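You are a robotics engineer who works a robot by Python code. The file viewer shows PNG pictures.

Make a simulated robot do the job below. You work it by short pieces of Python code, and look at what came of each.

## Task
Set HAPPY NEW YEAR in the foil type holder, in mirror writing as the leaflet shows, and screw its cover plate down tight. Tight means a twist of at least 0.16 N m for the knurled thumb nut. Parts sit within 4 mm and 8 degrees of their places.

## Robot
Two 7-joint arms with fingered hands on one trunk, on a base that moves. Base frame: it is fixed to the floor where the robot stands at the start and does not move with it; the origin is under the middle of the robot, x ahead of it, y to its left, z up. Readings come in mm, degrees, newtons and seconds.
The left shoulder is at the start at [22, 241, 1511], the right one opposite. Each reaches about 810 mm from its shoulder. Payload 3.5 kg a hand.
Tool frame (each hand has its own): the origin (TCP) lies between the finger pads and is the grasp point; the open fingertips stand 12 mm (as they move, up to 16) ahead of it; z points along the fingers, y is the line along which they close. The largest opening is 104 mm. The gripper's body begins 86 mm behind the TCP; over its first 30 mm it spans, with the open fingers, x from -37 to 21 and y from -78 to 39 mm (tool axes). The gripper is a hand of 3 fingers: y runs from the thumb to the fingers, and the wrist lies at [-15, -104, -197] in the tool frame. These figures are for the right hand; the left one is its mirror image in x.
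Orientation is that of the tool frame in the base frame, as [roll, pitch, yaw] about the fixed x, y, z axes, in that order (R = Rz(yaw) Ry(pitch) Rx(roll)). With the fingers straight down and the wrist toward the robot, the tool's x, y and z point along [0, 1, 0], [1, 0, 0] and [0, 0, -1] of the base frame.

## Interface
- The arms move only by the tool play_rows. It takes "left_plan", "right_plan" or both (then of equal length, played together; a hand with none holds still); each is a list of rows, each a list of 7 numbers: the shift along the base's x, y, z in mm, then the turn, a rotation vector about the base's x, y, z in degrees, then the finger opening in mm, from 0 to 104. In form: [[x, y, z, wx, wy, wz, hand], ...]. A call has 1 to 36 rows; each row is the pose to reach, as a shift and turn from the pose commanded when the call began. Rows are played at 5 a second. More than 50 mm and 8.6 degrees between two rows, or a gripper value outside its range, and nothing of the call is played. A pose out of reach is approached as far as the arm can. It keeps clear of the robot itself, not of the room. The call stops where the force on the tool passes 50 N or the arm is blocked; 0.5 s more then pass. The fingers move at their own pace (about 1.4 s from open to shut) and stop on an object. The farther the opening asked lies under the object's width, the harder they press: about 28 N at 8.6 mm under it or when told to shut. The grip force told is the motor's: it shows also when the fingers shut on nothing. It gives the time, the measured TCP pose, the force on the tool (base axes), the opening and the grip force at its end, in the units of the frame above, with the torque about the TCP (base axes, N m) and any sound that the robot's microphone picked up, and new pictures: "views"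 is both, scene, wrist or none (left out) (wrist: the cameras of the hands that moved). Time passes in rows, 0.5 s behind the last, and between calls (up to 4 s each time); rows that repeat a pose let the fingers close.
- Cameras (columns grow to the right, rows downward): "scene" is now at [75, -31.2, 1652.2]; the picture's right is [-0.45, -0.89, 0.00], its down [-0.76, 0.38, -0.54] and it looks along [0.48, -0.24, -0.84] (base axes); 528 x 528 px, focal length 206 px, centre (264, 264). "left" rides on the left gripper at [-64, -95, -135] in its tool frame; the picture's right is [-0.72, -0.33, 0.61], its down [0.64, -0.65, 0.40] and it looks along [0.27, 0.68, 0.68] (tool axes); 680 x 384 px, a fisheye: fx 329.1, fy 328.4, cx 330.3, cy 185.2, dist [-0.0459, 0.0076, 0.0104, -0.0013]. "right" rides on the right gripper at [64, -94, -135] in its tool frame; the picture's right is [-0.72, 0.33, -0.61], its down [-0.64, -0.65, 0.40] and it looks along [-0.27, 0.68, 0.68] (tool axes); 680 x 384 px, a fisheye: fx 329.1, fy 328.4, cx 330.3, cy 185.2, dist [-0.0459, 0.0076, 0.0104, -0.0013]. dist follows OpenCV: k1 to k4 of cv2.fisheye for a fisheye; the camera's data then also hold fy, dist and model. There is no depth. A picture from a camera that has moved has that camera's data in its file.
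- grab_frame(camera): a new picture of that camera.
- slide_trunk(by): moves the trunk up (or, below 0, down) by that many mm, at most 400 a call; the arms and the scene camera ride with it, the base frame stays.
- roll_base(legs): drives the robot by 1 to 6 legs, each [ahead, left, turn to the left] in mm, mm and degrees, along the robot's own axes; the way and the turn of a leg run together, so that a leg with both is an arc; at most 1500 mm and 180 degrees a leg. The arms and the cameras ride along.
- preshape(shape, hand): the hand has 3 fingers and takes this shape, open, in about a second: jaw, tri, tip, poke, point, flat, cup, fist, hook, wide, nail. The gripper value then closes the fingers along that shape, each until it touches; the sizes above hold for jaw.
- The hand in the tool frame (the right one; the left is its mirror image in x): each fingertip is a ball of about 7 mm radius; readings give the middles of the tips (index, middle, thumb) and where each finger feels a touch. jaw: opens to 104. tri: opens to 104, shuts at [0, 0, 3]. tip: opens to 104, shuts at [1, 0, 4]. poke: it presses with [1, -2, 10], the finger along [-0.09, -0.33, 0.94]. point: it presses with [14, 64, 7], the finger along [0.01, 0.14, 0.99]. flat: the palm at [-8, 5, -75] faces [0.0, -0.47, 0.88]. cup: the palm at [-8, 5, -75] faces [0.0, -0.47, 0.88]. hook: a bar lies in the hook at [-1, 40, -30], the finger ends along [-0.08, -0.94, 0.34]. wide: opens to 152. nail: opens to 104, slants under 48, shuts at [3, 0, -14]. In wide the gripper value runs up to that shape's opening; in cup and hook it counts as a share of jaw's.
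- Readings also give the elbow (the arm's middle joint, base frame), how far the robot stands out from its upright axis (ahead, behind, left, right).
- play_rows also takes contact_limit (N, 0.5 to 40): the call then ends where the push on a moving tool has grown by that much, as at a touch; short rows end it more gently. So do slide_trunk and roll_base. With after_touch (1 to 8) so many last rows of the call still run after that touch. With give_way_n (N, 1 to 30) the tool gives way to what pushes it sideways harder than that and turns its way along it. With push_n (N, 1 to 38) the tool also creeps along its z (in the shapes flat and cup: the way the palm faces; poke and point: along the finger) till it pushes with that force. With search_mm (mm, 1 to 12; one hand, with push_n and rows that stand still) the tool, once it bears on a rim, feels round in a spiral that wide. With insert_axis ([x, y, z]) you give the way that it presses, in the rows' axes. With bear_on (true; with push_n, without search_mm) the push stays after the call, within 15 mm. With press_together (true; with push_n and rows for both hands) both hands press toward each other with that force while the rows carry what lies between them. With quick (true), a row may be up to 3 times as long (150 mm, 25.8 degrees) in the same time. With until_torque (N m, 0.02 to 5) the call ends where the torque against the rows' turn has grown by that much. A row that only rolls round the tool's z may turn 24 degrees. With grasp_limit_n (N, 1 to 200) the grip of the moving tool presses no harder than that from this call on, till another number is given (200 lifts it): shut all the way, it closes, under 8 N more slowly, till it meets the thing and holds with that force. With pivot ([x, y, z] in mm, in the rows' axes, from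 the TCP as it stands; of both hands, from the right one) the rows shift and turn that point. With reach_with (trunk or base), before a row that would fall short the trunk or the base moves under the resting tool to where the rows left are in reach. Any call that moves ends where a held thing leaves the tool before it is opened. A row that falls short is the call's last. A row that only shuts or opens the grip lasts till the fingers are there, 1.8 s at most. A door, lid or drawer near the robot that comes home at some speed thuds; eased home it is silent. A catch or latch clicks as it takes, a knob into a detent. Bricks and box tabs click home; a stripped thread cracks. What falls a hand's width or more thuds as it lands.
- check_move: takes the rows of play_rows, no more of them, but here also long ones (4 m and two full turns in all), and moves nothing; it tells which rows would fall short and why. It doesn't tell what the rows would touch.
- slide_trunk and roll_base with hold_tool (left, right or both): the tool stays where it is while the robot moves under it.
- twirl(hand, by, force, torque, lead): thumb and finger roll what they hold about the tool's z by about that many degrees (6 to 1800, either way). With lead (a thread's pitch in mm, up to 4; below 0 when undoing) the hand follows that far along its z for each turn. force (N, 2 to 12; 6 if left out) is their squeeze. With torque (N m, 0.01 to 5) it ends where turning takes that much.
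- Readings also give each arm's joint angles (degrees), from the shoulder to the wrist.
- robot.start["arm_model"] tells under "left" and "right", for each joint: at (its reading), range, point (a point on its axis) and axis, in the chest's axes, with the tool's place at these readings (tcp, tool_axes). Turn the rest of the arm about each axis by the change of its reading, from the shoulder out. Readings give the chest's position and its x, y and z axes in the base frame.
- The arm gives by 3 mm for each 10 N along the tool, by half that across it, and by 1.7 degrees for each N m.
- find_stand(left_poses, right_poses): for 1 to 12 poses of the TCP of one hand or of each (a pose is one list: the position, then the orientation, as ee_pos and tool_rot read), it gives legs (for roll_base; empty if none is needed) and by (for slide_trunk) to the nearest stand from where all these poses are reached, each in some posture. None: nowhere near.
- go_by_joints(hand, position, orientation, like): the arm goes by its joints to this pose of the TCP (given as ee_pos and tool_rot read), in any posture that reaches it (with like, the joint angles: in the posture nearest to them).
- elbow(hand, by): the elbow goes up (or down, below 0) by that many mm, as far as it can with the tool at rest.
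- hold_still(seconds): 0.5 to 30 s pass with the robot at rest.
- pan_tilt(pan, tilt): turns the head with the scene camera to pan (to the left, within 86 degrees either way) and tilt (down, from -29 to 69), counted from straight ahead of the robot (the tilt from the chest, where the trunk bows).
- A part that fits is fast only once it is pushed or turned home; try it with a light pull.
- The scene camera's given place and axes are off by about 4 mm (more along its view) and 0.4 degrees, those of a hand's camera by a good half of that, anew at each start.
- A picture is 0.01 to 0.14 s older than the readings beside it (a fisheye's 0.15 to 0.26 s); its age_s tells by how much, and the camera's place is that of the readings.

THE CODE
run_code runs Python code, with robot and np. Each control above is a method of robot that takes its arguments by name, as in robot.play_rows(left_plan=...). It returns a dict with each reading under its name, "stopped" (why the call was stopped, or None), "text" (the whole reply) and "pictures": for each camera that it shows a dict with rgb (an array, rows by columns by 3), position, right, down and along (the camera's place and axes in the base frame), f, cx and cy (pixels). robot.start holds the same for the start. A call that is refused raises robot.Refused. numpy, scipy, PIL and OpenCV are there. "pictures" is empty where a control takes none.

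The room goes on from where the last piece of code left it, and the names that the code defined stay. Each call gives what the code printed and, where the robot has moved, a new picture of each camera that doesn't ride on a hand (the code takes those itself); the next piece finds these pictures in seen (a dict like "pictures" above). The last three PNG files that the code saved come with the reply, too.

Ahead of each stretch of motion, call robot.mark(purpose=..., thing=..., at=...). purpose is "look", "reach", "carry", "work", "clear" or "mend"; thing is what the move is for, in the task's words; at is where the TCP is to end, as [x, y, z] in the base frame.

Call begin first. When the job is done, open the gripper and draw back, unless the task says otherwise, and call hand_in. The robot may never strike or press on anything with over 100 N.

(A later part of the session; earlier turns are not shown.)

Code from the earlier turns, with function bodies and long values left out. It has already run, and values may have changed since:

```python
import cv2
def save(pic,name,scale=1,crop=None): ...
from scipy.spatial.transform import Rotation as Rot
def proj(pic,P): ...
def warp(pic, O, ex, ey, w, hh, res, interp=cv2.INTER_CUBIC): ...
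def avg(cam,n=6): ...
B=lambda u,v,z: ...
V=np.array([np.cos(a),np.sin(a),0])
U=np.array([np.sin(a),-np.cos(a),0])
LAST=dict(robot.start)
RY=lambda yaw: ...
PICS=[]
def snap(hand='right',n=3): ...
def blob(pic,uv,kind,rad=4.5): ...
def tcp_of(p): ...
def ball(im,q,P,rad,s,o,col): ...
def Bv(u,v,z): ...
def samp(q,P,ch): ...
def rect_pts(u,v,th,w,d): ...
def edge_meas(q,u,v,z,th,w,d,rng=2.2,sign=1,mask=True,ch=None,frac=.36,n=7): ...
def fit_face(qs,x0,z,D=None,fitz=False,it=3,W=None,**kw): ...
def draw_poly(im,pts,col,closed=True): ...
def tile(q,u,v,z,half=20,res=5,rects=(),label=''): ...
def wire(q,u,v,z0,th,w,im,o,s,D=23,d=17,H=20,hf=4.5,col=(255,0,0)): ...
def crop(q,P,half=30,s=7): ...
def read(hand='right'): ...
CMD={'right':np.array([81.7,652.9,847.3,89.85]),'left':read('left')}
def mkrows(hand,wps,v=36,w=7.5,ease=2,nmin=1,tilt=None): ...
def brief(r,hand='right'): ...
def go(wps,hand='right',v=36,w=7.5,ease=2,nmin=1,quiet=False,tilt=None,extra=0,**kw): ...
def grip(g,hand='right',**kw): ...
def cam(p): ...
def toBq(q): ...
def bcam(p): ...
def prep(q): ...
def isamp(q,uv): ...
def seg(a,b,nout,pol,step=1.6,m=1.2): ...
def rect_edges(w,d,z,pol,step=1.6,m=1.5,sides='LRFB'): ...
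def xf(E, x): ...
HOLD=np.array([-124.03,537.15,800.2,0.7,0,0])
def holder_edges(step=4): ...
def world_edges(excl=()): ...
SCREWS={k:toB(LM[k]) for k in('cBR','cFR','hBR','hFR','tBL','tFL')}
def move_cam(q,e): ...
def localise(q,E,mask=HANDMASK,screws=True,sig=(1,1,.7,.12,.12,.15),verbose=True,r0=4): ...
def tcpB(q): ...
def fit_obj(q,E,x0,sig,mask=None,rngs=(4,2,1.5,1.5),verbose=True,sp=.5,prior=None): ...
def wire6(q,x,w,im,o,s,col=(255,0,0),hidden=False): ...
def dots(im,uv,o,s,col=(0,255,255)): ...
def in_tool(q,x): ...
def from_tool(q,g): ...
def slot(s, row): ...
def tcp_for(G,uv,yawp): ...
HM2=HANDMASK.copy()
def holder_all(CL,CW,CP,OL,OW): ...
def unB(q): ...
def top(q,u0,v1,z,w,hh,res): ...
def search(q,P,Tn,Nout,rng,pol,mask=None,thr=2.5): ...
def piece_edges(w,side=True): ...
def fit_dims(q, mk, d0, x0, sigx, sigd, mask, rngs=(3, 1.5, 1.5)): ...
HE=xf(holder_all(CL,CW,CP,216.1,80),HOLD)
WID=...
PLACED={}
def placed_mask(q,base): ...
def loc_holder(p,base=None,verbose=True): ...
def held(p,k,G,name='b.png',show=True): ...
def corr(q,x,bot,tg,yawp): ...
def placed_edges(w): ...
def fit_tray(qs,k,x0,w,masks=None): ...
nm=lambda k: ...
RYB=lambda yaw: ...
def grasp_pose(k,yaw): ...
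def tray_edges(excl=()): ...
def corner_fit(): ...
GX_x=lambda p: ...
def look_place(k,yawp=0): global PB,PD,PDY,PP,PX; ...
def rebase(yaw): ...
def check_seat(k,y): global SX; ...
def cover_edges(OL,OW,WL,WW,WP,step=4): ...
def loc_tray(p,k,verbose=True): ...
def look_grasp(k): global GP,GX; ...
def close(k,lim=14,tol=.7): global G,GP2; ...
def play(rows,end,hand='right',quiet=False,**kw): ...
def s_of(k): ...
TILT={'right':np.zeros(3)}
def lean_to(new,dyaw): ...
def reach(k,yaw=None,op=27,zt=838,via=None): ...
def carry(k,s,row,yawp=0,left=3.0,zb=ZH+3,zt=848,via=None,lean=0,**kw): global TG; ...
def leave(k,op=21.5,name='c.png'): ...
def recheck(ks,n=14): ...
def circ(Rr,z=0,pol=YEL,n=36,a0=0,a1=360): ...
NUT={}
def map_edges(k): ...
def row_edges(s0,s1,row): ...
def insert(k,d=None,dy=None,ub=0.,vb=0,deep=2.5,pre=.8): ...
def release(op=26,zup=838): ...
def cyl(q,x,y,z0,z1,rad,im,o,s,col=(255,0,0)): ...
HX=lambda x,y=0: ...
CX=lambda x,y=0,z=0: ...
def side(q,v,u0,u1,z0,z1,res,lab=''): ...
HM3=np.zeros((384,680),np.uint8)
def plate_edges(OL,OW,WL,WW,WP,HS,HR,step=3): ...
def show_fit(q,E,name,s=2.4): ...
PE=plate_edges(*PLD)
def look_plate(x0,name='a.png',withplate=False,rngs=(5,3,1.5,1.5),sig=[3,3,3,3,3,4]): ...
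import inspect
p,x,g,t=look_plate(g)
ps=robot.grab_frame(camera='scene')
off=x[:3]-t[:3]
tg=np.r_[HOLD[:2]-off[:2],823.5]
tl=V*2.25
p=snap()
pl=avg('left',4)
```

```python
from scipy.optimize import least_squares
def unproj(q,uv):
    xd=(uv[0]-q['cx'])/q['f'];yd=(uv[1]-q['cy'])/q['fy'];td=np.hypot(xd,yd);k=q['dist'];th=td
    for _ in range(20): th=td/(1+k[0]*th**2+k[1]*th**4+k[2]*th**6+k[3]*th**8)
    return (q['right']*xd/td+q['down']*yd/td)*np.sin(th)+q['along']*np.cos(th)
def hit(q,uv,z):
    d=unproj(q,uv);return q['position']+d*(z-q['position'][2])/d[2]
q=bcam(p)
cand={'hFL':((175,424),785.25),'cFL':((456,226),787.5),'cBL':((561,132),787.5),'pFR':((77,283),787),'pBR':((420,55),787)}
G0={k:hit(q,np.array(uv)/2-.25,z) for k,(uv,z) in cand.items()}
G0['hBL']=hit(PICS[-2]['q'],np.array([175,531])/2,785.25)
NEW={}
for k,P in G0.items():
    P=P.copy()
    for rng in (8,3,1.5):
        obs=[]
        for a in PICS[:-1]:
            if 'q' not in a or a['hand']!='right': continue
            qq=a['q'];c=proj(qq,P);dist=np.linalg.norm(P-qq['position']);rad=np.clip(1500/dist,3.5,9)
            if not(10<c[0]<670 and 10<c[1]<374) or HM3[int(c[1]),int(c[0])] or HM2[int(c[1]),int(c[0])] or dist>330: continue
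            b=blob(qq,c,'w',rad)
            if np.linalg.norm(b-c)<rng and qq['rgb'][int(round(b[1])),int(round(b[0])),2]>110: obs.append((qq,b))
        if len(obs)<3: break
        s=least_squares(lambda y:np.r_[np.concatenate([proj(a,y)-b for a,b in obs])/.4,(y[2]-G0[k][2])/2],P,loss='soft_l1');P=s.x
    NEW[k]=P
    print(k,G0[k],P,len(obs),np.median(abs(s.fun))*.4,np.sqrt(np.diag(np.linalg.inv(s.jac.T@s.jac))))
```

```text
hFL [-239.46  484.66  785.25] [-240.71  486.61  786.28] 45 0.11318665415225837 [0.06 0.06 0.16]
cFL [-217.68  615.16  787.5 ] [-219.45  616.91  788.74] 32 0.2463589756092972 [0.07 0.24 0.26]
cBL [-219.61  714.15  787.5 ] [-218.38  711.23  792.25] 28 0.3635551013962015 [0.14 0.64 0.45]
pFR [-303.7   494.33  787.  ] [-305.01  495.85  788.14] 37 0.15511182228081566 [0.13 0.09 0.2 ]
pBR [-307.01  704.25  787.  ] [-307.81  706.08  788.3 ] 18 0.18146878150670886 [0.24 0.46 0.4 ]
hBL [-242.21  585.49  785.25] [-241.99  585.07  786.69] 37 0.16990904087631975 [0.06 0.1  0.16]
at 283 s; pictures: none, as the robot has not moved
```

```python
SC0=dict(SCREWS)
SCREWS.update({k:NEW[k] for k in ('hFL','cFL','pFR','pBR','hBL')})
def plate_mask(q,x,base,grow=1.0,windows=True):
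    m=base.copy();mm=np.zeros_like(m)
    def poly(w,h,cy,z):
        s=np.linspace(0,1,30)[:,None];c=np.array([[-w,cy-h,z],[w,cy-h,z],[w,cy+h,z],[-w,cy+h,z]])
        pts=np.vstack([c[i]*(1-s)+c[(i+1)%4]*s for i in range(4)]);pts=Rot.from_euler('ZXY',x[3:6],degrees=True).apply(pts)+x[:3]
        return np.round(proj(q,pts)).astype(np.int32)
    for z in(0,-3): cv2.fillPoly(mm,[poly(108+grow,40+grow,0,z)],1)
    return m|mm
def look2(p,g,name='a.png',sig=(2,2,1.5,.2,.2,.3)):
    q=bcam(p);x,_=fit_obj(q,PE,from_tool(q,g),[3,3,3,3,3,4],HM3,rngs=(9,5,3,1.5,1.5),verbose=False);g=in_tool(q,x)
    m=plate_mask(q,x,HM3,2)
    q=localise(q,HE,m,screws=True,sig=sig,r0=6);p['q']=q
    x,_=fit_obj(q,PE,from_tool(q,g),[3,3,3,3,3,4],HM3,rngs=(2,1.5,1.5));g=in_tool(q,x);t=tcpB(q)[0]
    print('tcp',t,'in tool',g[0],(RYB(0)*g[1]).as_euler('ZXY',degrees=True))
    for s in(-1,1):
        hp=Rot.from_euler('ZXY',x[3:6],degrees=True).apply([s*94.2,0,-3])+x[:3];print('hole',hp,'- stud',hp[:2]-HX(s*94.2)[:2])
    uv=proj(q,HE[:,:3]);ii=np.clip(uv.round().astype(int),0,[679,383]);vis=m[ii[:,1],ii[:,0]]==0
    S=np.zeros((len(SCREWS),12));S[:,:3]=list(SCREWS.values())
    show_fit(q,np.vstack([xf(PE,x),HE[vis],S]),name,2.4);return q,x,g,t
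q,x,g2,t=look2(p,g)
```

```text
loc e [-0.51  2.46  2.4  -0.29  0.01  0.27] n 43 4 med px 0.13 sd [0.63 0.3  0.42 0.12 0.13 0.06]
fit [-122.82  537.64  823.93    0.54   -1.29   -3.84] n 260 / 422 med px 0.10 sd [0.1  0.06 0.07 0.05 0.1  0.1 ]
tcp [-121.01  536.11  823.97    0.55    1.23    9.48] in tool [1.75 1.54 0.38] [ -0.44  -2.59 -13.36]
hole [-216.6   536.54  814.63] - stud [1.62 0.54]
hole [-28.64 538.61 827.24] - stud [1.2  0.31]
at 283 s; pictures: a.png
```

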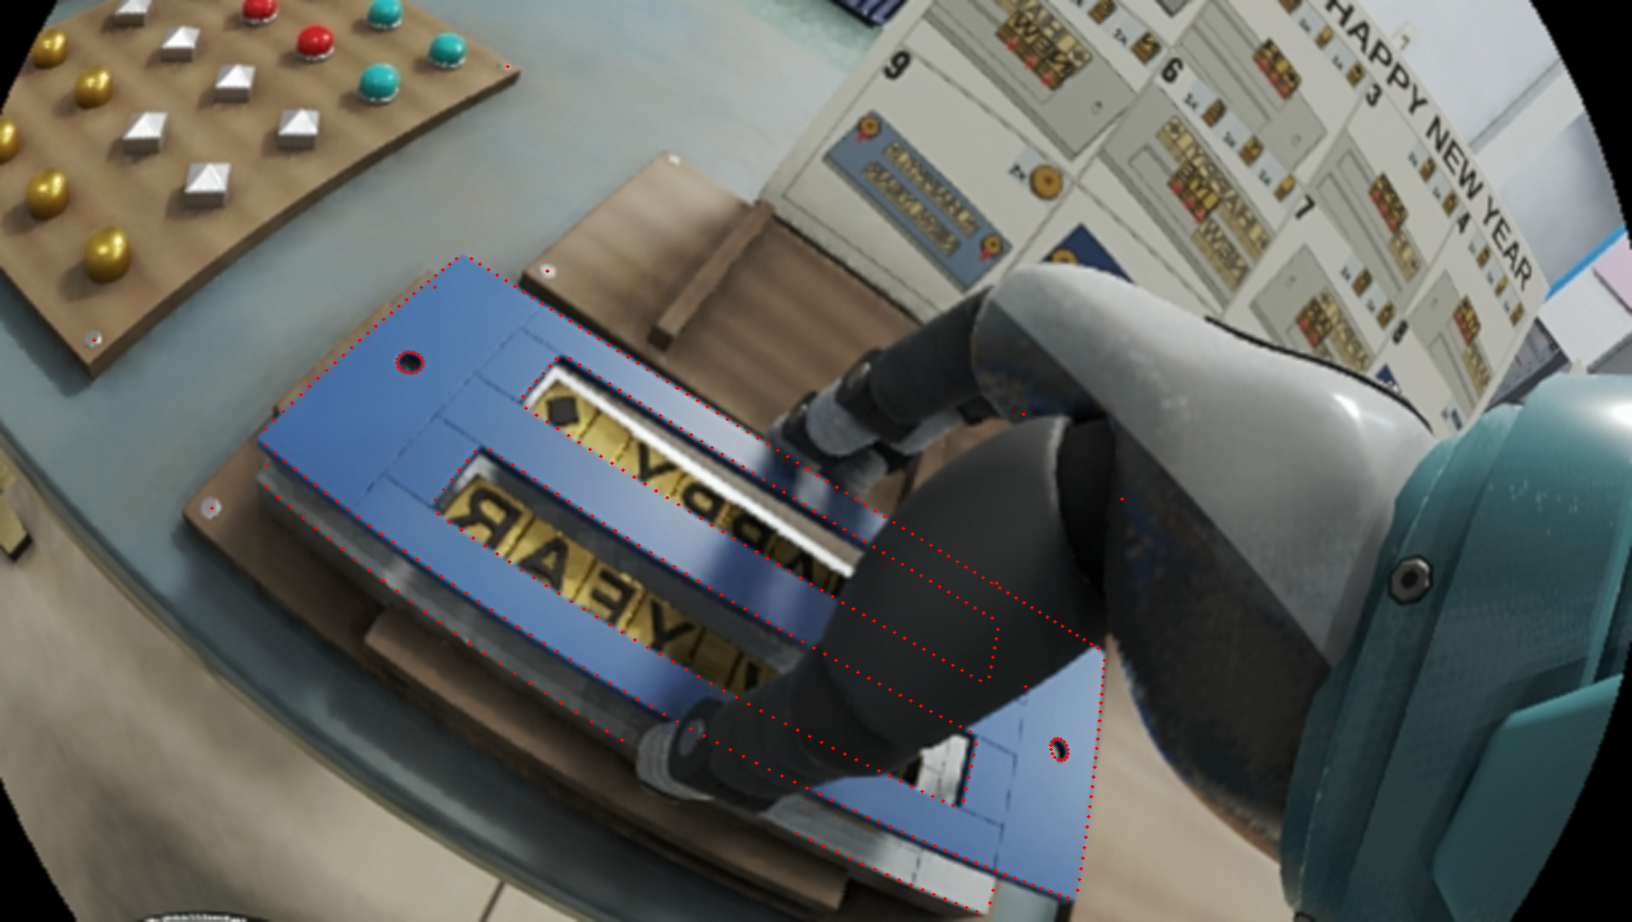

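```python
for i in range(92,len(PICS)):
    if 'q' in PICS[i]: print(i,tcpB(PICS[i]['q'])[0])
print(PLACED.keys())
for k,v in PLACED.items(): print(k,v,WID[k])
```

```text
92 [-154.67  663.38  803.97    0.95    0.8     0.23]
93 [-154.2   664.19  803.7     0.83    0.47    0.31]
94 [-153.88  660.85  837.01    0.95    0.14    0.54]
95 [-148.26  660.51  799.57   -0.03    0.19    0.6 ]
96 [-147.25  659.01  799.91   -0.34    0.75    0.64]
97 [-145.23  659.32  805.51    0.06    0.09    0.53]
98 [-145.41  659.36  805.5     0.09    0.1     0.55]
99 [-147.2   659.75  817.39    0.01    1.63    7.6 ]
100 [-147.45  659.93  817.35   -0.02    1.66    7.59]
101 [-147.46  659.94  817.35   -0.02    1.66    7.59]
102 [-121.01  536.11  823.97    0.55    1.23    9.48]
dict_keys(['D1', 'S2', 'H', 'A1', 'P1', 'P2', 'Y2', 'S1', 'D2', 'N', 'E1', 'W', 'S3', 'Y1', 'E2', 'A2', 'R'])
D1 [-66.74 556.15 814.2    0.7    0.     0.  ] 13.9
S2 [-78.22 555.17 813.8    3.23  -0.     0.  ] 9.9
H [-93.06 555.1  813.8    1.8    0.     0.  ] 17.6
A1 [-110.45  554.86  813.8     1.81    0.      0.  ] 16.5
P1 [-126.22  555.1   813.8     2.63    0.      0.  ] 14.0
P2 [-140.38  554.46  813.8     2.16    0.      0.  ] 14.0
Y2 [-156.04  554.94  813.8     1.25    0.      0.  ] 15.2
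S1 [-168.95  553.82  813.8     1.6     0.      0.  ] 9.9
D2 [-181.19  554.51  813.8     2.77    0.      0.  ] 13.7
N [-67.9  519.3  812.5    1.77  -0.     0.  ] 18.4
E1 [-83.9  519.27 812.5    2.14  -0.     0.  ] 12.6
W [-102.92  519.08  812.5     2.03   -0.      0.  ] 23.2
S3 [-119.13  519.03  812.5     0.96   -0.      0.  ] 9.9
Y1 [-133.78  518.53  812.1   180.53   -0.      0.  ] 15.2
E2 [-147.14  518.89  812.1     2.64    0.     -0.  ] 12.6
A2 [-162.07  518.53  812.1     2.24   -0.      0.  ] 16.5
R [-179.36  518.56  812.1     0.82    0.     -0.  ] 16.3
at 283 s; pictures: none, as the robot has not moved
```

```python
for i in range(84,93):
    if 'q' in PICS[i]: print(i,tcpB(PICS[i]['q'])[0])
ims=[top(PICS[i]['q'],-240,585,812.6,230,95,.2) for i in (88,89,90,91)]
print(ims[0].shape)
cu=top(q,-240,585,812.6,230,95,.2)
save(np.vstack(ims[:2]+[cu]),'a.png',1)
save(np.vstack(ims[2:]),'b.png',1)
```

```text
84 [-163.39  515.29  824.97    0.37    2.9     0.  ]
85 [-161.32  518.48  812.43    0.43    2.8     0.06]
86 [-160.86  518.56  837.16    0.37    2.96    0.01]
87 [257.2  637.25 804.23   0.2   -0.21   0.76]
88 [256.84 635.82 804.51   0.22  -0.39   0.84]
89 [-183.04  519.39  824.62    0.33    3.08    0.1 ]
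90 [-177.75  518.69  811.99   -0.1     2.99    0.21]
91 [-178.36  516.46  837.81   -0.1     3.05    0.21]
92 [-154.67  663.38  803.97    0.95    0.8     0.23]
(19, 46, 3)
at 283 s; pictures: a.png, b.png
```

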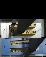

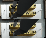

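```python
ims=[top(PICS[i]['q'],-240,585,812.6,230,95,5) for i in (91,89)]
print(ims[0].shape)
cu=top(q,-240,585,812.6,230,95,5)
save(np.vstack([ims[0],cu]),'a.png',1)
```

```text
(475, 1150, 3)
at 283 s; pictures: a.png
```

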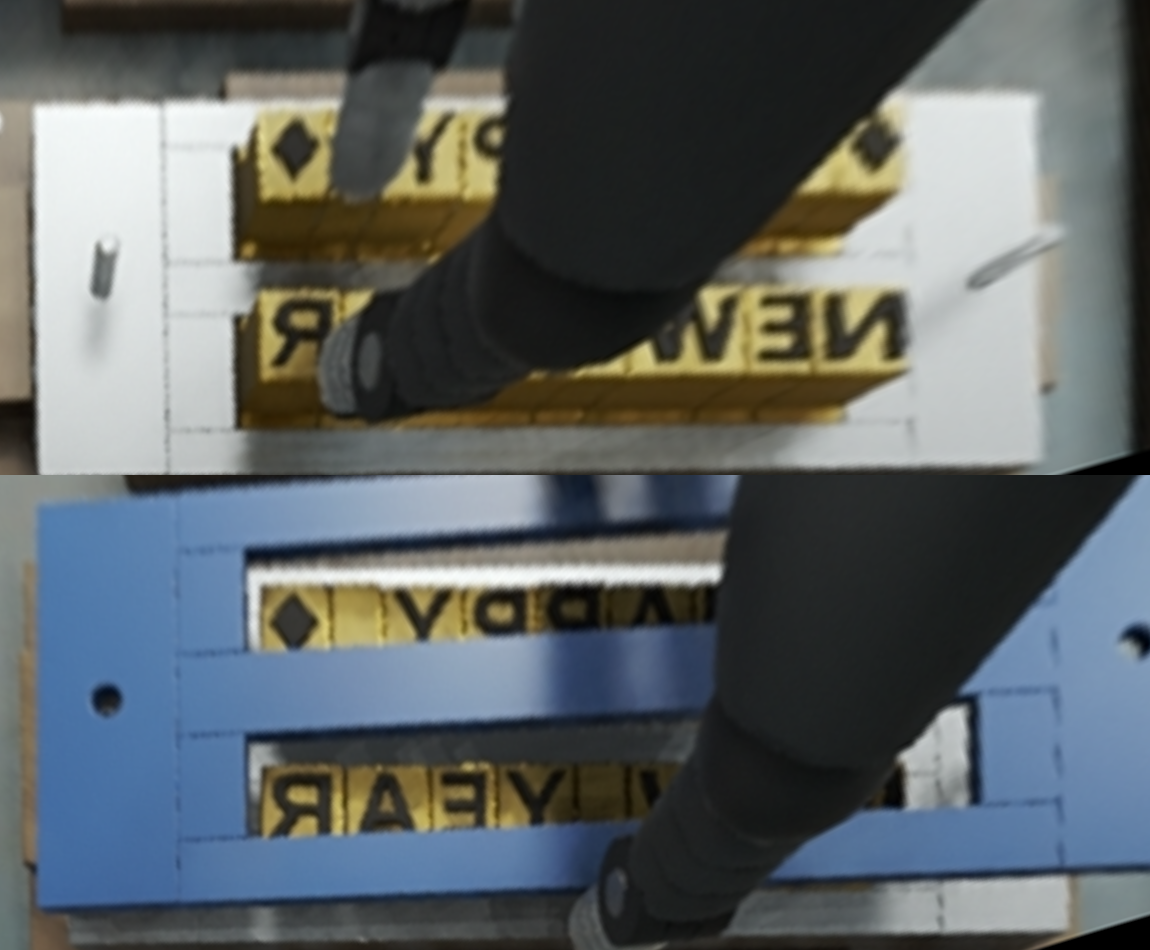

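```python
print(LAST['right_fingertips'], LAST['right_ee_pos'], LAST['right_tool_rot'])
tt,Rr=tcpB(q)
for tp in LAST['right_fingertips']:
    print(tt[:3]+Rr.apply(np.array(tp)))
print(LAST['text'])
save(q['rgb'],'a.png',6,(240,270,360,360)); save(q['rgb'],'b.png',6,(300,130,420,220))
```

```text
[[8.8, 46.2, 6.0], [-8.5, 46.0, 3.8], [0.1, -43.6, 3.9]] [539.3, -103.4, 822.6] [178.4, -9.5, 67.1]
[-131.13  582.31  820.59]
[-113.7   582.29  819.9 ]
[-121.34  492.61  819.13]
time: 283.0
left_ee_pos: [618.3, 198.7, 961.7]
left_tool_rot: [179.9, 0.0, 36.1]
left_contact_force: [-0.3, -0.3, -0.1]
left_ft_torque: [-0.01, 0.01, 0.0]
left_grip_width: 29.3
left_grasp_force: 0.0
left_shape: jaw
left_fingertips: [[-6.2, 21.2, 4.5], [10.6, 22.0, 4.2], [0.0, -23.2, 3.8]]
left_joint angles: [39.8, 93.1, -58.4, 137.7, 56.0, -37.8, 28.5]
left_elbow: [459.3, 534.3, 1253.9]
right_ee_pos: [539.3, -103.4, 822.6]
right_tool_rot: [178.4, -9.5, 67.1]
right_contact_force: [-0.5, 0.8, -0.7]
right_ft_torque: [-0.01, 0.01, 0.02]
right_grip_width: 87.3
right_grasp_force: 15.7
right_shape: tri
right_fingertips: [[8.8, 46.2, 6.0], [-8.5, 46.0, 3.8], [0.1, -43.6, 3.9]]
right_touch: [[7.6, 41.1, 4.4], [-9.1, 41.3, 4.6], [-0.1, -39.5, 3.2]]
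right_joint angles: [35.6, 21.1, -73.7, 109.3, -0.4, -78.9, 79.9]
right_elbow: [237.9, -312.2, 1001.0]
right joints allow a turn about the tool's z of: [60.0, -70.0]
trunk travel left (down, up): [-346.0, 408.0]
robot x, y, heading: [175.8, 68.3, -24.0]
stands out: [471.0, 240.0, 609.0, 385.0]
chest position: [208.3, 50.9, 1251.3]
chest axes: [[0.9105, -0.4027, -0.0937], [0.4045, 0.9145, 0.0], [0.0857, -0.0379, 0.9956]]
head pan, tilt: [-26.5, 57.6]
at 283 s; pictures: a.png, b.png
```

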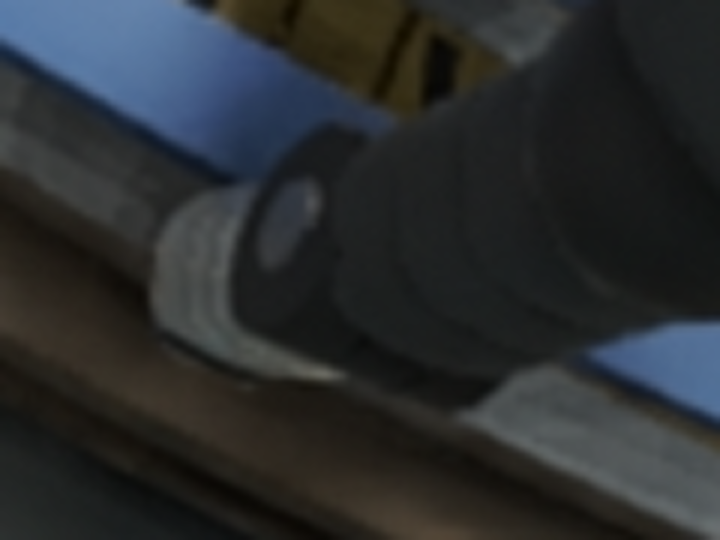

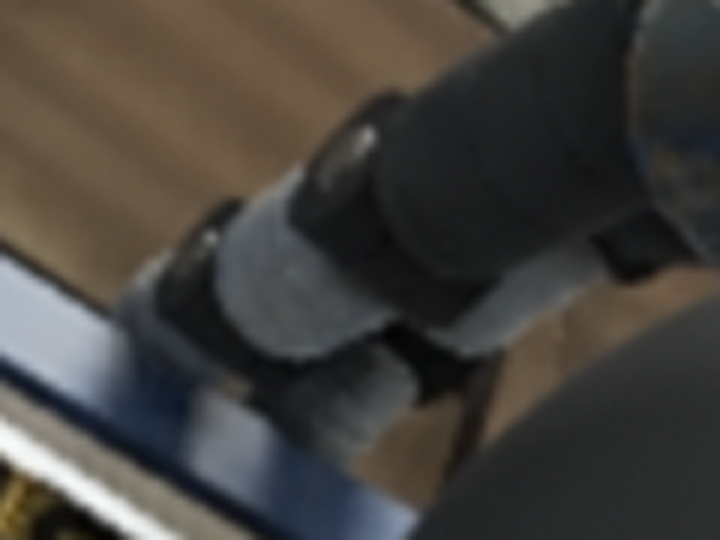

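```python
CMD['right']=t[:4].copy()
tl=V*3.5+U*1.0
wp=[(t[0]-1.5,t[1]-0.45,t[2]-4.6,t[3]+0.15,64,2)]
rows=mkrows('right',wp,tilt=tl,ease=2)
print(robot.check_move(right_plan=rows)['text'][:300])
print([ (j['at'],j['range']) for j in robot.start['arm_model']['right']['joints']] if 'joints' in robot.start['arm_model']['right'] else robot.start['arm_model']['right'].keys())
r=go(wp,tilt=tl,ease=2)
TILT['right']=TILT['right']+tl
p=snap();q,x,g,t=look2(p,g2)
```

```text
every row is in reach
right fingertips at the last pose, as now bent (base frame): [[587.0, -111.0, 817.0], [580.0, -126.0, 815.0], [500.0, -83.0, 813.0]]
dict_keys(['at', 'range', 'point', 'axis', 'slides', 'tcp', 'tool_axes'])
5 rows t 284.3 stop None | cmd [-122.51  535.66  819.37    0.7 ] read [-120.35  536.06  818.3     0.12] rp [177.5, -13.4] F [ 0.9 -0.4 -1.7] T [-0.02  0.    0.  ] w 87.3 g 16.1 right_touch: [[7.5, 41.5, 4.8], [-8.9, 42.5, 4.1], [0.1, -37.9, 2.5]]
loc e [-1.71  2.65  0.61 -0.44 -0.47  0.39] n 42 4 med px 0.19 sd [0.97 0.49 0.53 0.17 0.23 0.08]
fit [-124.41  537.78  818.03    0.71   -0.59   -3.28] n 250 / 422 med px 0.10 sd [0.1  0.06 0.08 0.06 0.1  0.1 ]
tcp [-122.52  536.12  818.27    0.61    1.92   12.96] in tool [1.76 1.68 0.72] [ -0.51  -2.66 -16.34]
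hole [-218.28  536.54  809.64] - stud [-0.06  0.54]
hole [-30.2  538.97 820.43] - stud [-0.37  0.67]
at 284 s; pictures: scene, a.png
```

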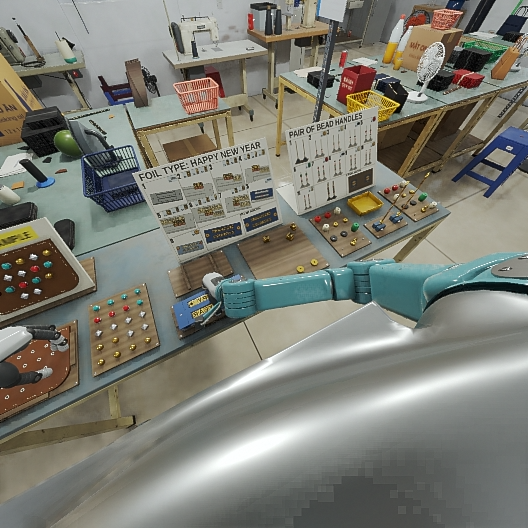

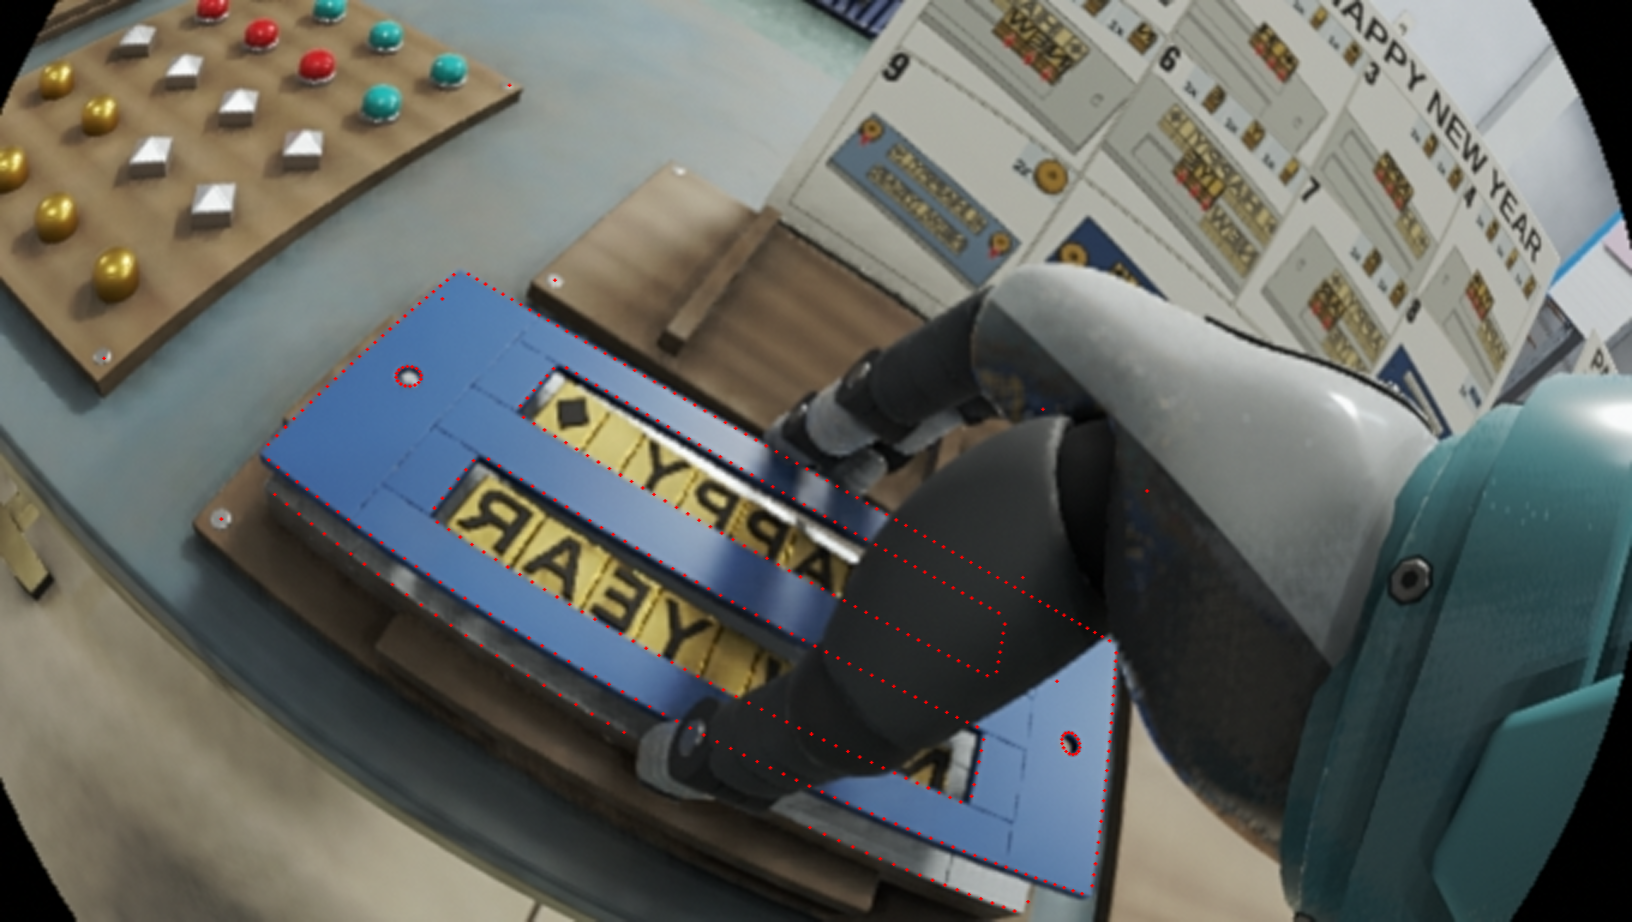

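```python
CMD['right']=t[:4].copy()
r=go([(t[0]+0.1,t[1]-0.5,t[2]-3,t[3],64,2),(t[0]+0.1,t[1]-0.5,t[2]-11,t[3],64,2)],ease=1,contact_limit=5)
p=snap();q,x,g,t=look2(p,g)
print(LAST['right_fingertips'])
pl=avg('left',4); save(pl,'l.png',4,(330,0,600,160))
```

```text
7 rows t 286.1 stop None | cmd [-122.42  535.62  807.27    0.61] read [-120.62  535.18  808.      0.02] rp [177.5, -13.5] F [ 0.4 -0.2  1.7] T [-0.14 -0.02  0.02] w 87.2 g 15.7 right_touch: [[6.9, 41.9, 4.9], [-8.5, 42.1, 3.6], [-1.1, -39.9, 4.7]]
loc e [-2.27  0.86  1.21 -0.45  0.11  0.37] n 7 4 med px 0.23 sd [0.68 0.35 0.63 0.13 0.16 0.07]
fit [-124.78  536.46  808.4     0.63   -0.74   -1.85] n 249 / 422 med px 0.21 sd [0.12 0.07 0.1  0.07 0.14 0.12]
tcp [-122.82  534.55  808.75    0.48    1.84   13.43] in tool [1.79 1.92 0.85] [ -0.5  -2.7 -15.4]
hole [-218.83  535.35  802.37] - stud [-0.61 -0.65]
hole [-30.54 537.49 808.44] - stud [-0.71 -0.81]
[[8.8, 46.2, 6.0], [-8.5, 46.0, 3.8], [0.0, -43.2, 3.9]]
at 286 s; pictures: scene, a.png, l.png
```

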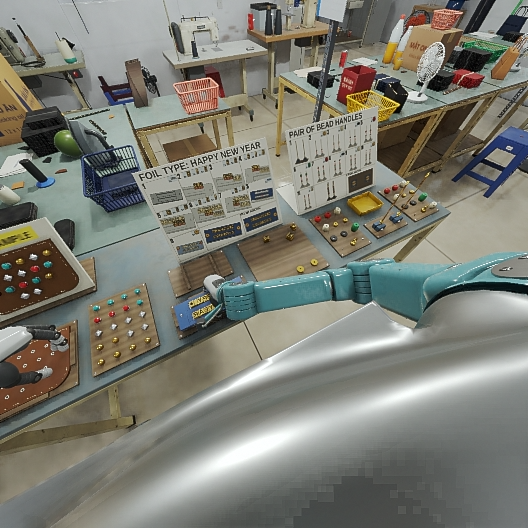

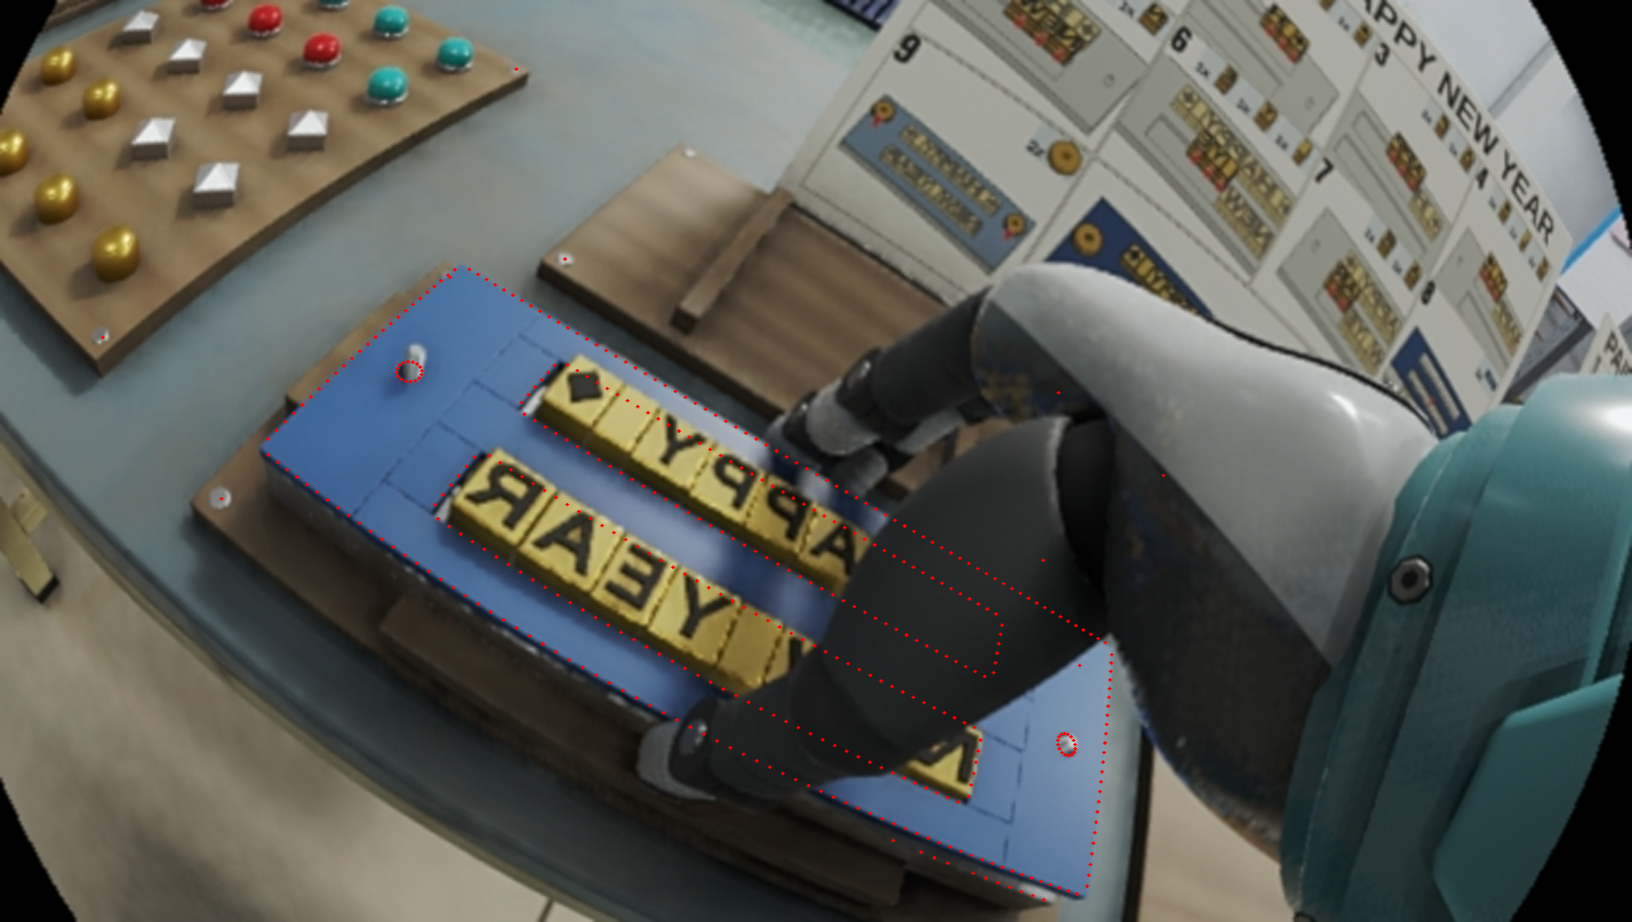

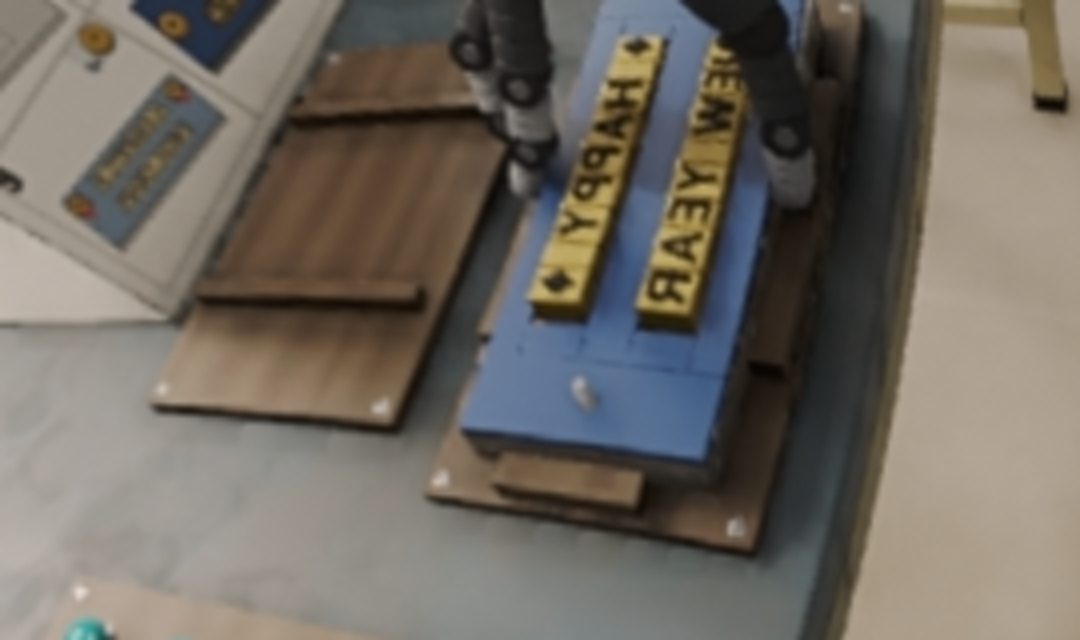

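```python
CMD['right']=t[:4].copy()
robot.mark(purpose='clear',thing='cover plate',at=[float(a) for a in B(t[0]+8,t[1],850)])
rows=[[0,0,0,0,0,0,float(a)] for a in (84,88,92,96,100,100)]
r=play(rows,list(CMD['right'])+[100])
tl=-(V*13.4+U*1.85)
r=go([(t[0],t[1],t[2]+16,0.5,100,8),(t[0]+8,t[1],850,0.5,100,12)],tilt=tl,ease=2,extra=0)
TILT['right']=np.zeros(3)
p=snap();save(p['rgb'],'b.png',2)
pl=avg('left',4); save(pl,'l.png',4,(330,0,600,160))
```

```text
6 rows t 288.1 stop None | cmd [-122.82  534.55  808.75    0.48] read [-119.32  535.95  808.6     0.02] rp [177.5, -13.5] F [-0.1  0.2  0.7] T [0.   0.02 0.03] w 96.1 g 0.2
7 rows t 289.9 stop None | cmd [-114.82  534.55  850.      0.5 ] read [-113.61  535.58  850.2     0.9 ] rp [179.6, 0.3] F [-0.1  0.8 -0.1] T [-0.    0.01 -0.01] w 96.0 g 0.1
at 290 s; pictures: scene, b.png, l.png
```

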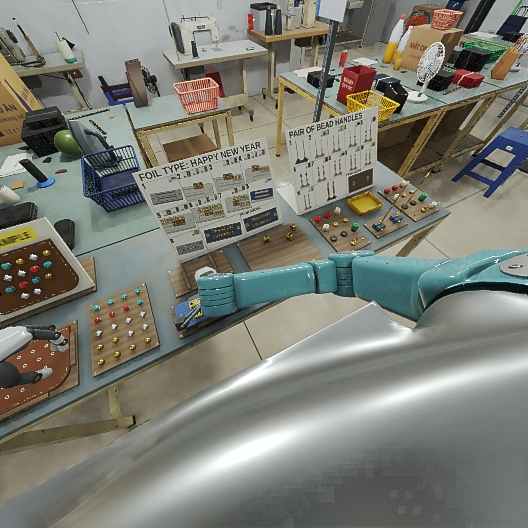

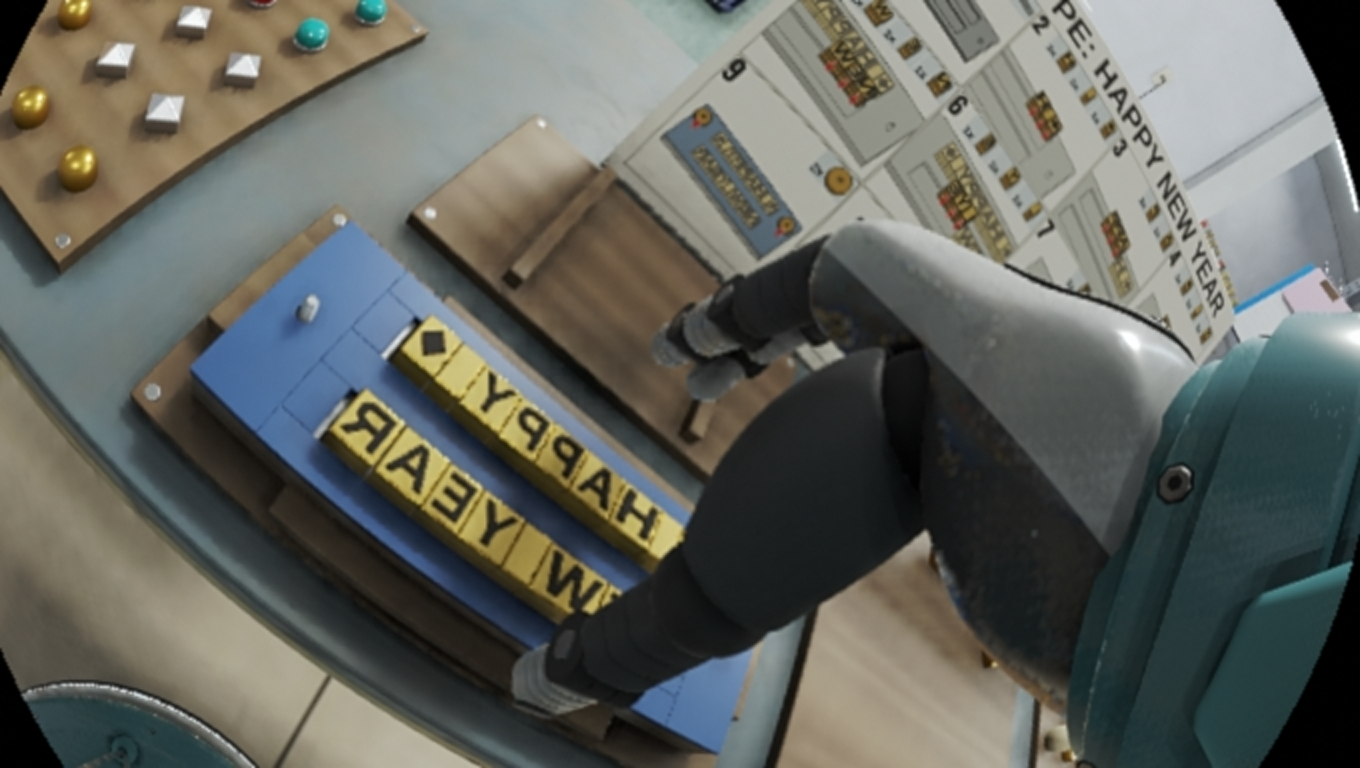

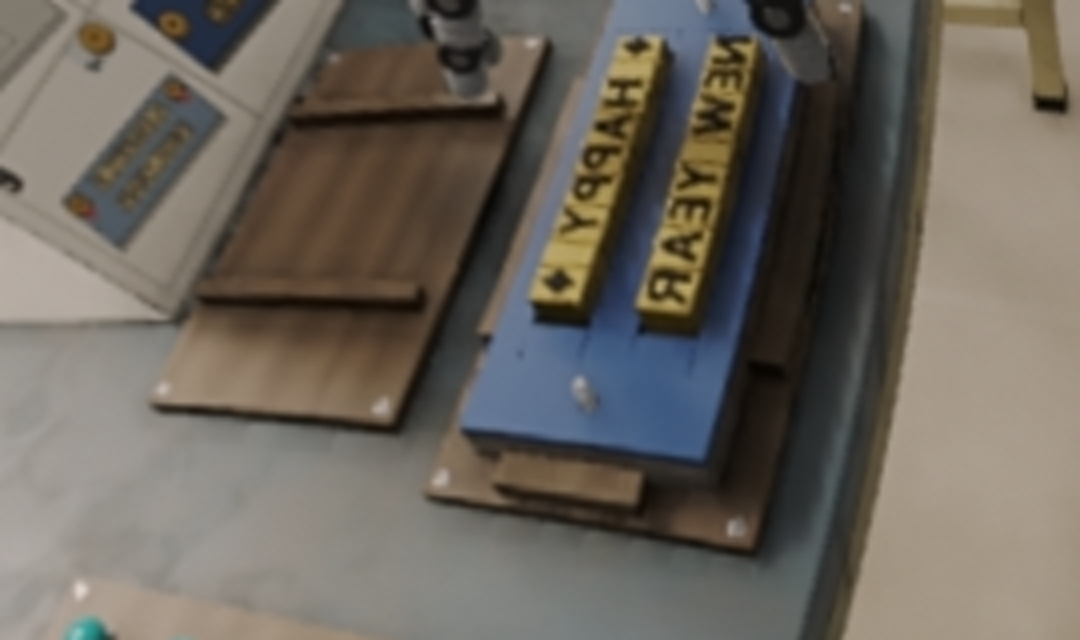

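```python
q=bcam(p);q=localise(q,HE[:3],np.ones_like(HM3)*0|HM3,screws=True,sig=(2,2,1.5,.2,.2,.3),r0=7);p['q']=q
PO=PE[(abs(PE[:,0])>100)|(abs(PE[:,1])>38)]
x,_=fit_obj(q,PO,np.r_[HOLD[:2],803.2,0.7,0,0],[2,2,3,1,2,2],placed_mask(q,HM3),rngs=(3,1.5,1.5));t=tcpB(q)[0];print(t)
show_fit(q,xf(PO,x),'a.png',2)
sc=avg('scene',4);sq=toBq(sc) if 'q' not in sc else sc
for n in ('n1','n2'): print(NUT[n],proj(sq,NUT[n][:3]))
save(sc['rgb'],'b.png',8,(235,215,345,285))
# closest earlier view of the nuts
best=sorted([(np.linalg.norm(a['q']['position']-NUT['n1'][:3]),i) for i,a in enumerate(PICS) if 'q' in a and 15<proj(a['q'],NUT['n1'][:3])[0]<665 and 15<proj(a['q'],NUT['n1'][:3])[1]<370 and not HM2[tuple(proj(a['q'],NUT['n1'][:3]).astype(int)[::-1])]])[:4]
print(best)
ims=[]
for d,i in best:
    c=proj(PICS[i]['q'],NUT['n1'][:3]).astype(int);im=np.pad(PICS[i]['rgb'],((40,40),(40,40),(0,0)))[c[1]:c[1]+80,c[0]:c[0]+80];ims.append(cv2.resize(im,None,fx=5,fy=5,interpolation=cv2.INTER_CUBIC))
save(np.hstack(ims),'c.png',1)
```

```text
loc e [-0.1   1.09 -0.24 -0.06  0.33  0.41] n 3 4 med px 0.23 sd [0.85 0.49 0.67 0.12 0.23 0.09]
fit [-124.74  536.98  803.33    0.77    0.15    0.22] n 147 / 190 med px 0.08 sd [0.17 0.09 0.18 0.09 0.17 0.19]
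[-114.8   534.73  848.85    1.25    0.43    0.04]
[180.26 519.94 794.42   0.    -0.     0.    11.4 ] [301.1  267.67]
[236.96 521.06 794.37   0.     0.     0.    11.09] [314.81 261.06]
[(np.float64(146.72123752445995), 30), (np.float64(147.63669314849125), 29), (np.float64(150.23038472266774), 87), (np.float64(150.70951734503464), 88)]
at 290 s; pictures: a.png, b.png, c.png
```

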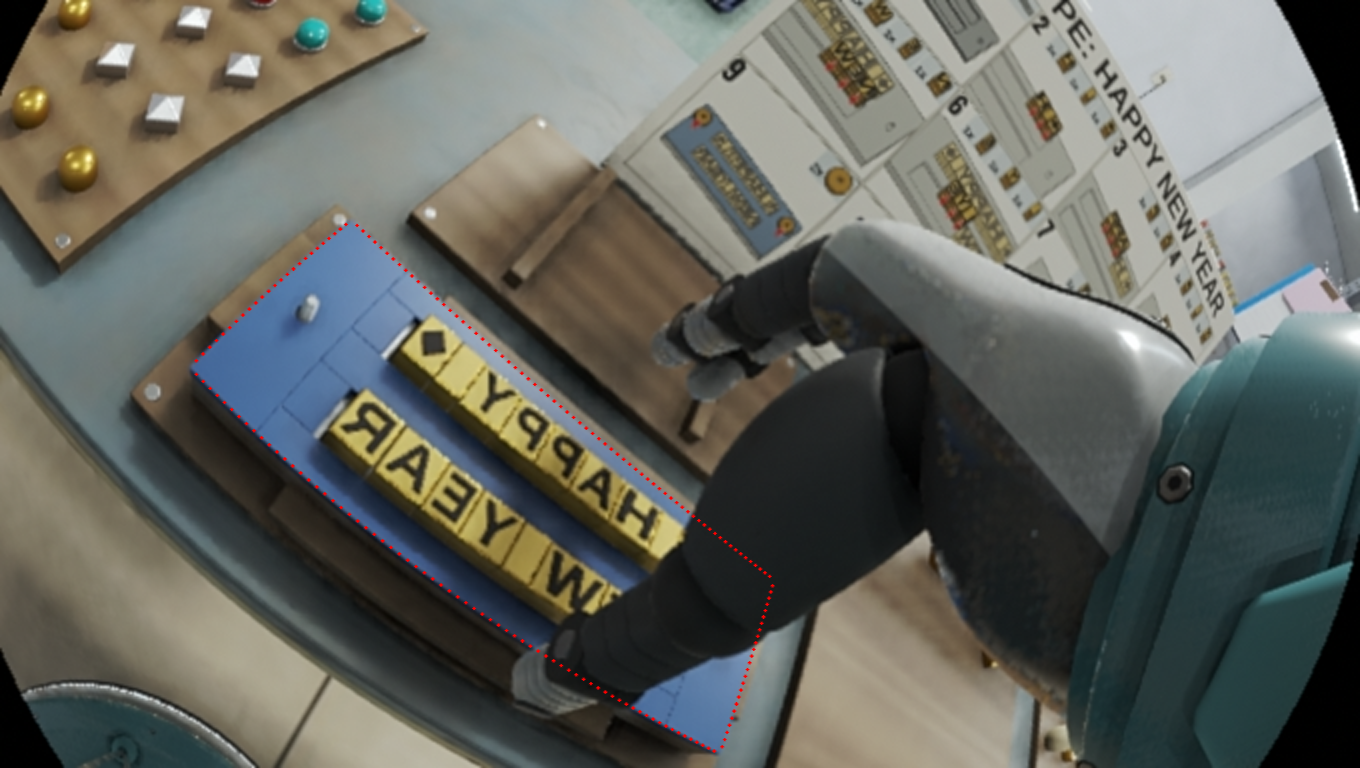

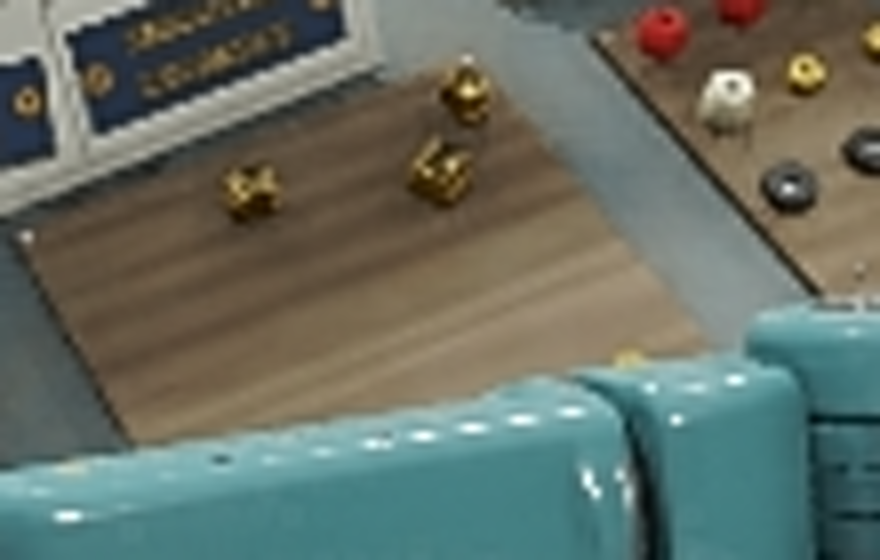

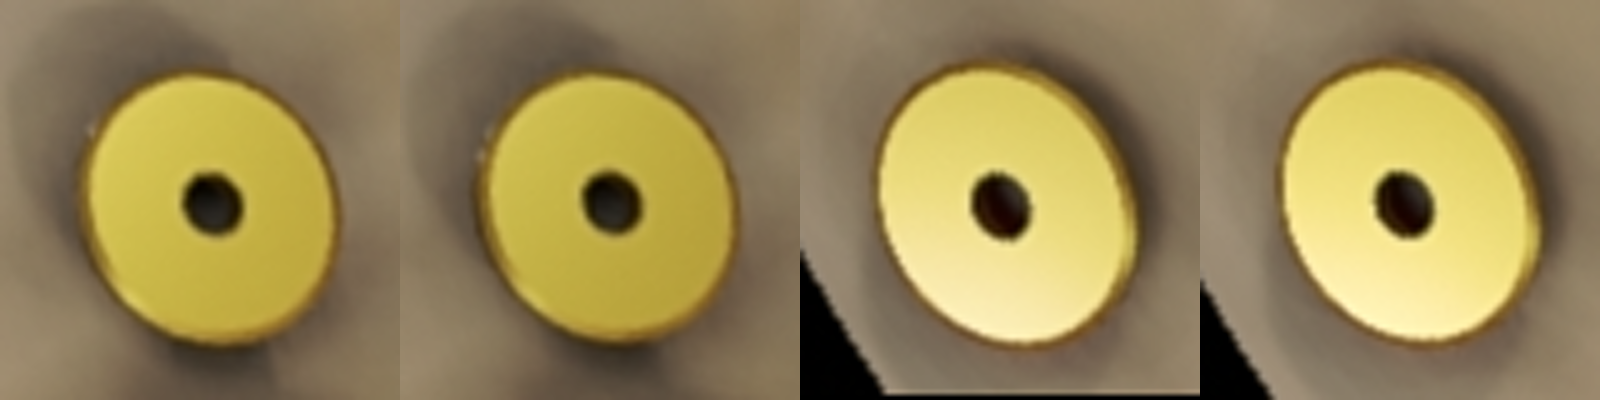

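```python
PLT=x.copy()
L=[]
for n in ('n1','n2'):
  for i,a in enumerate(PICS):
    if 'q' not in a: continue
    qq=a['q'];c=proj(qq,NUT[n][:3]);d=qq['position']-NUT[n][:3]
    if 25<c[0]<655 and 25<c[1]<360 and not HM2[int(c[1]),int(c[0])] and d@qq['along']<0:
        L.append((np.degrees(np.arctan2(d[2],np.hypot(*d[:2]))),np.linalg.norm(d),i,n))
L.sort();print([(round(a),round(b),c,d) for a,b,c,d in L[:40]])
ims=[]
for el,d,i,n in L[:8]:
    qq=PICS[i]['q'];dv=NUT[n][:3]-qq['position'];dv/=np.linalg.norm(dv);ex=np.cross(dv,[0,0,1]);ex/=np.linalg.norm(ex);ey=np.cross(dv,ex)
    ims.append(warp(qq,NUT[n][:3]-ex*20-ey*18,ex,ey,40,40,9))
save(np.vstack([np.hstack(ims[:4]),np.hstack(ims[4:])]),'a.png',1)
```

```text
[(49, 196, 44, 'n1'), (49, 194, 45, 'n1'), (53, 190, 61, 'n1'), (53, 184, 62, 'n1'), (64, 165, 44, 'n2'), (64, 163, 45, 'n2'), (65, 164, 66, 'n2'), (65, 163, 68, 'n2'), (65, 163, 67, 'n2'), (68, 160, 66, 'n1'), (69, 159, 68, 'n1'), (69, 159, 67, 'n1'), (69, 158, 39, 'n1'), (69, 163, 61, 'n2'), (69, 157, 40, 'n1'), (70, 156, 9, 'n1'), (70, 157, 62, 'n2'), (70, 156, 10, 'n1'), (79, 150, 87, 'n1'), (80, 148, 29, 'n1'), (80, 151, 88, 'n1'), (80, 147, 30, 'n1'), (85, 148, 39, 'n2')]
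at 290 s; pictures: a.png
```

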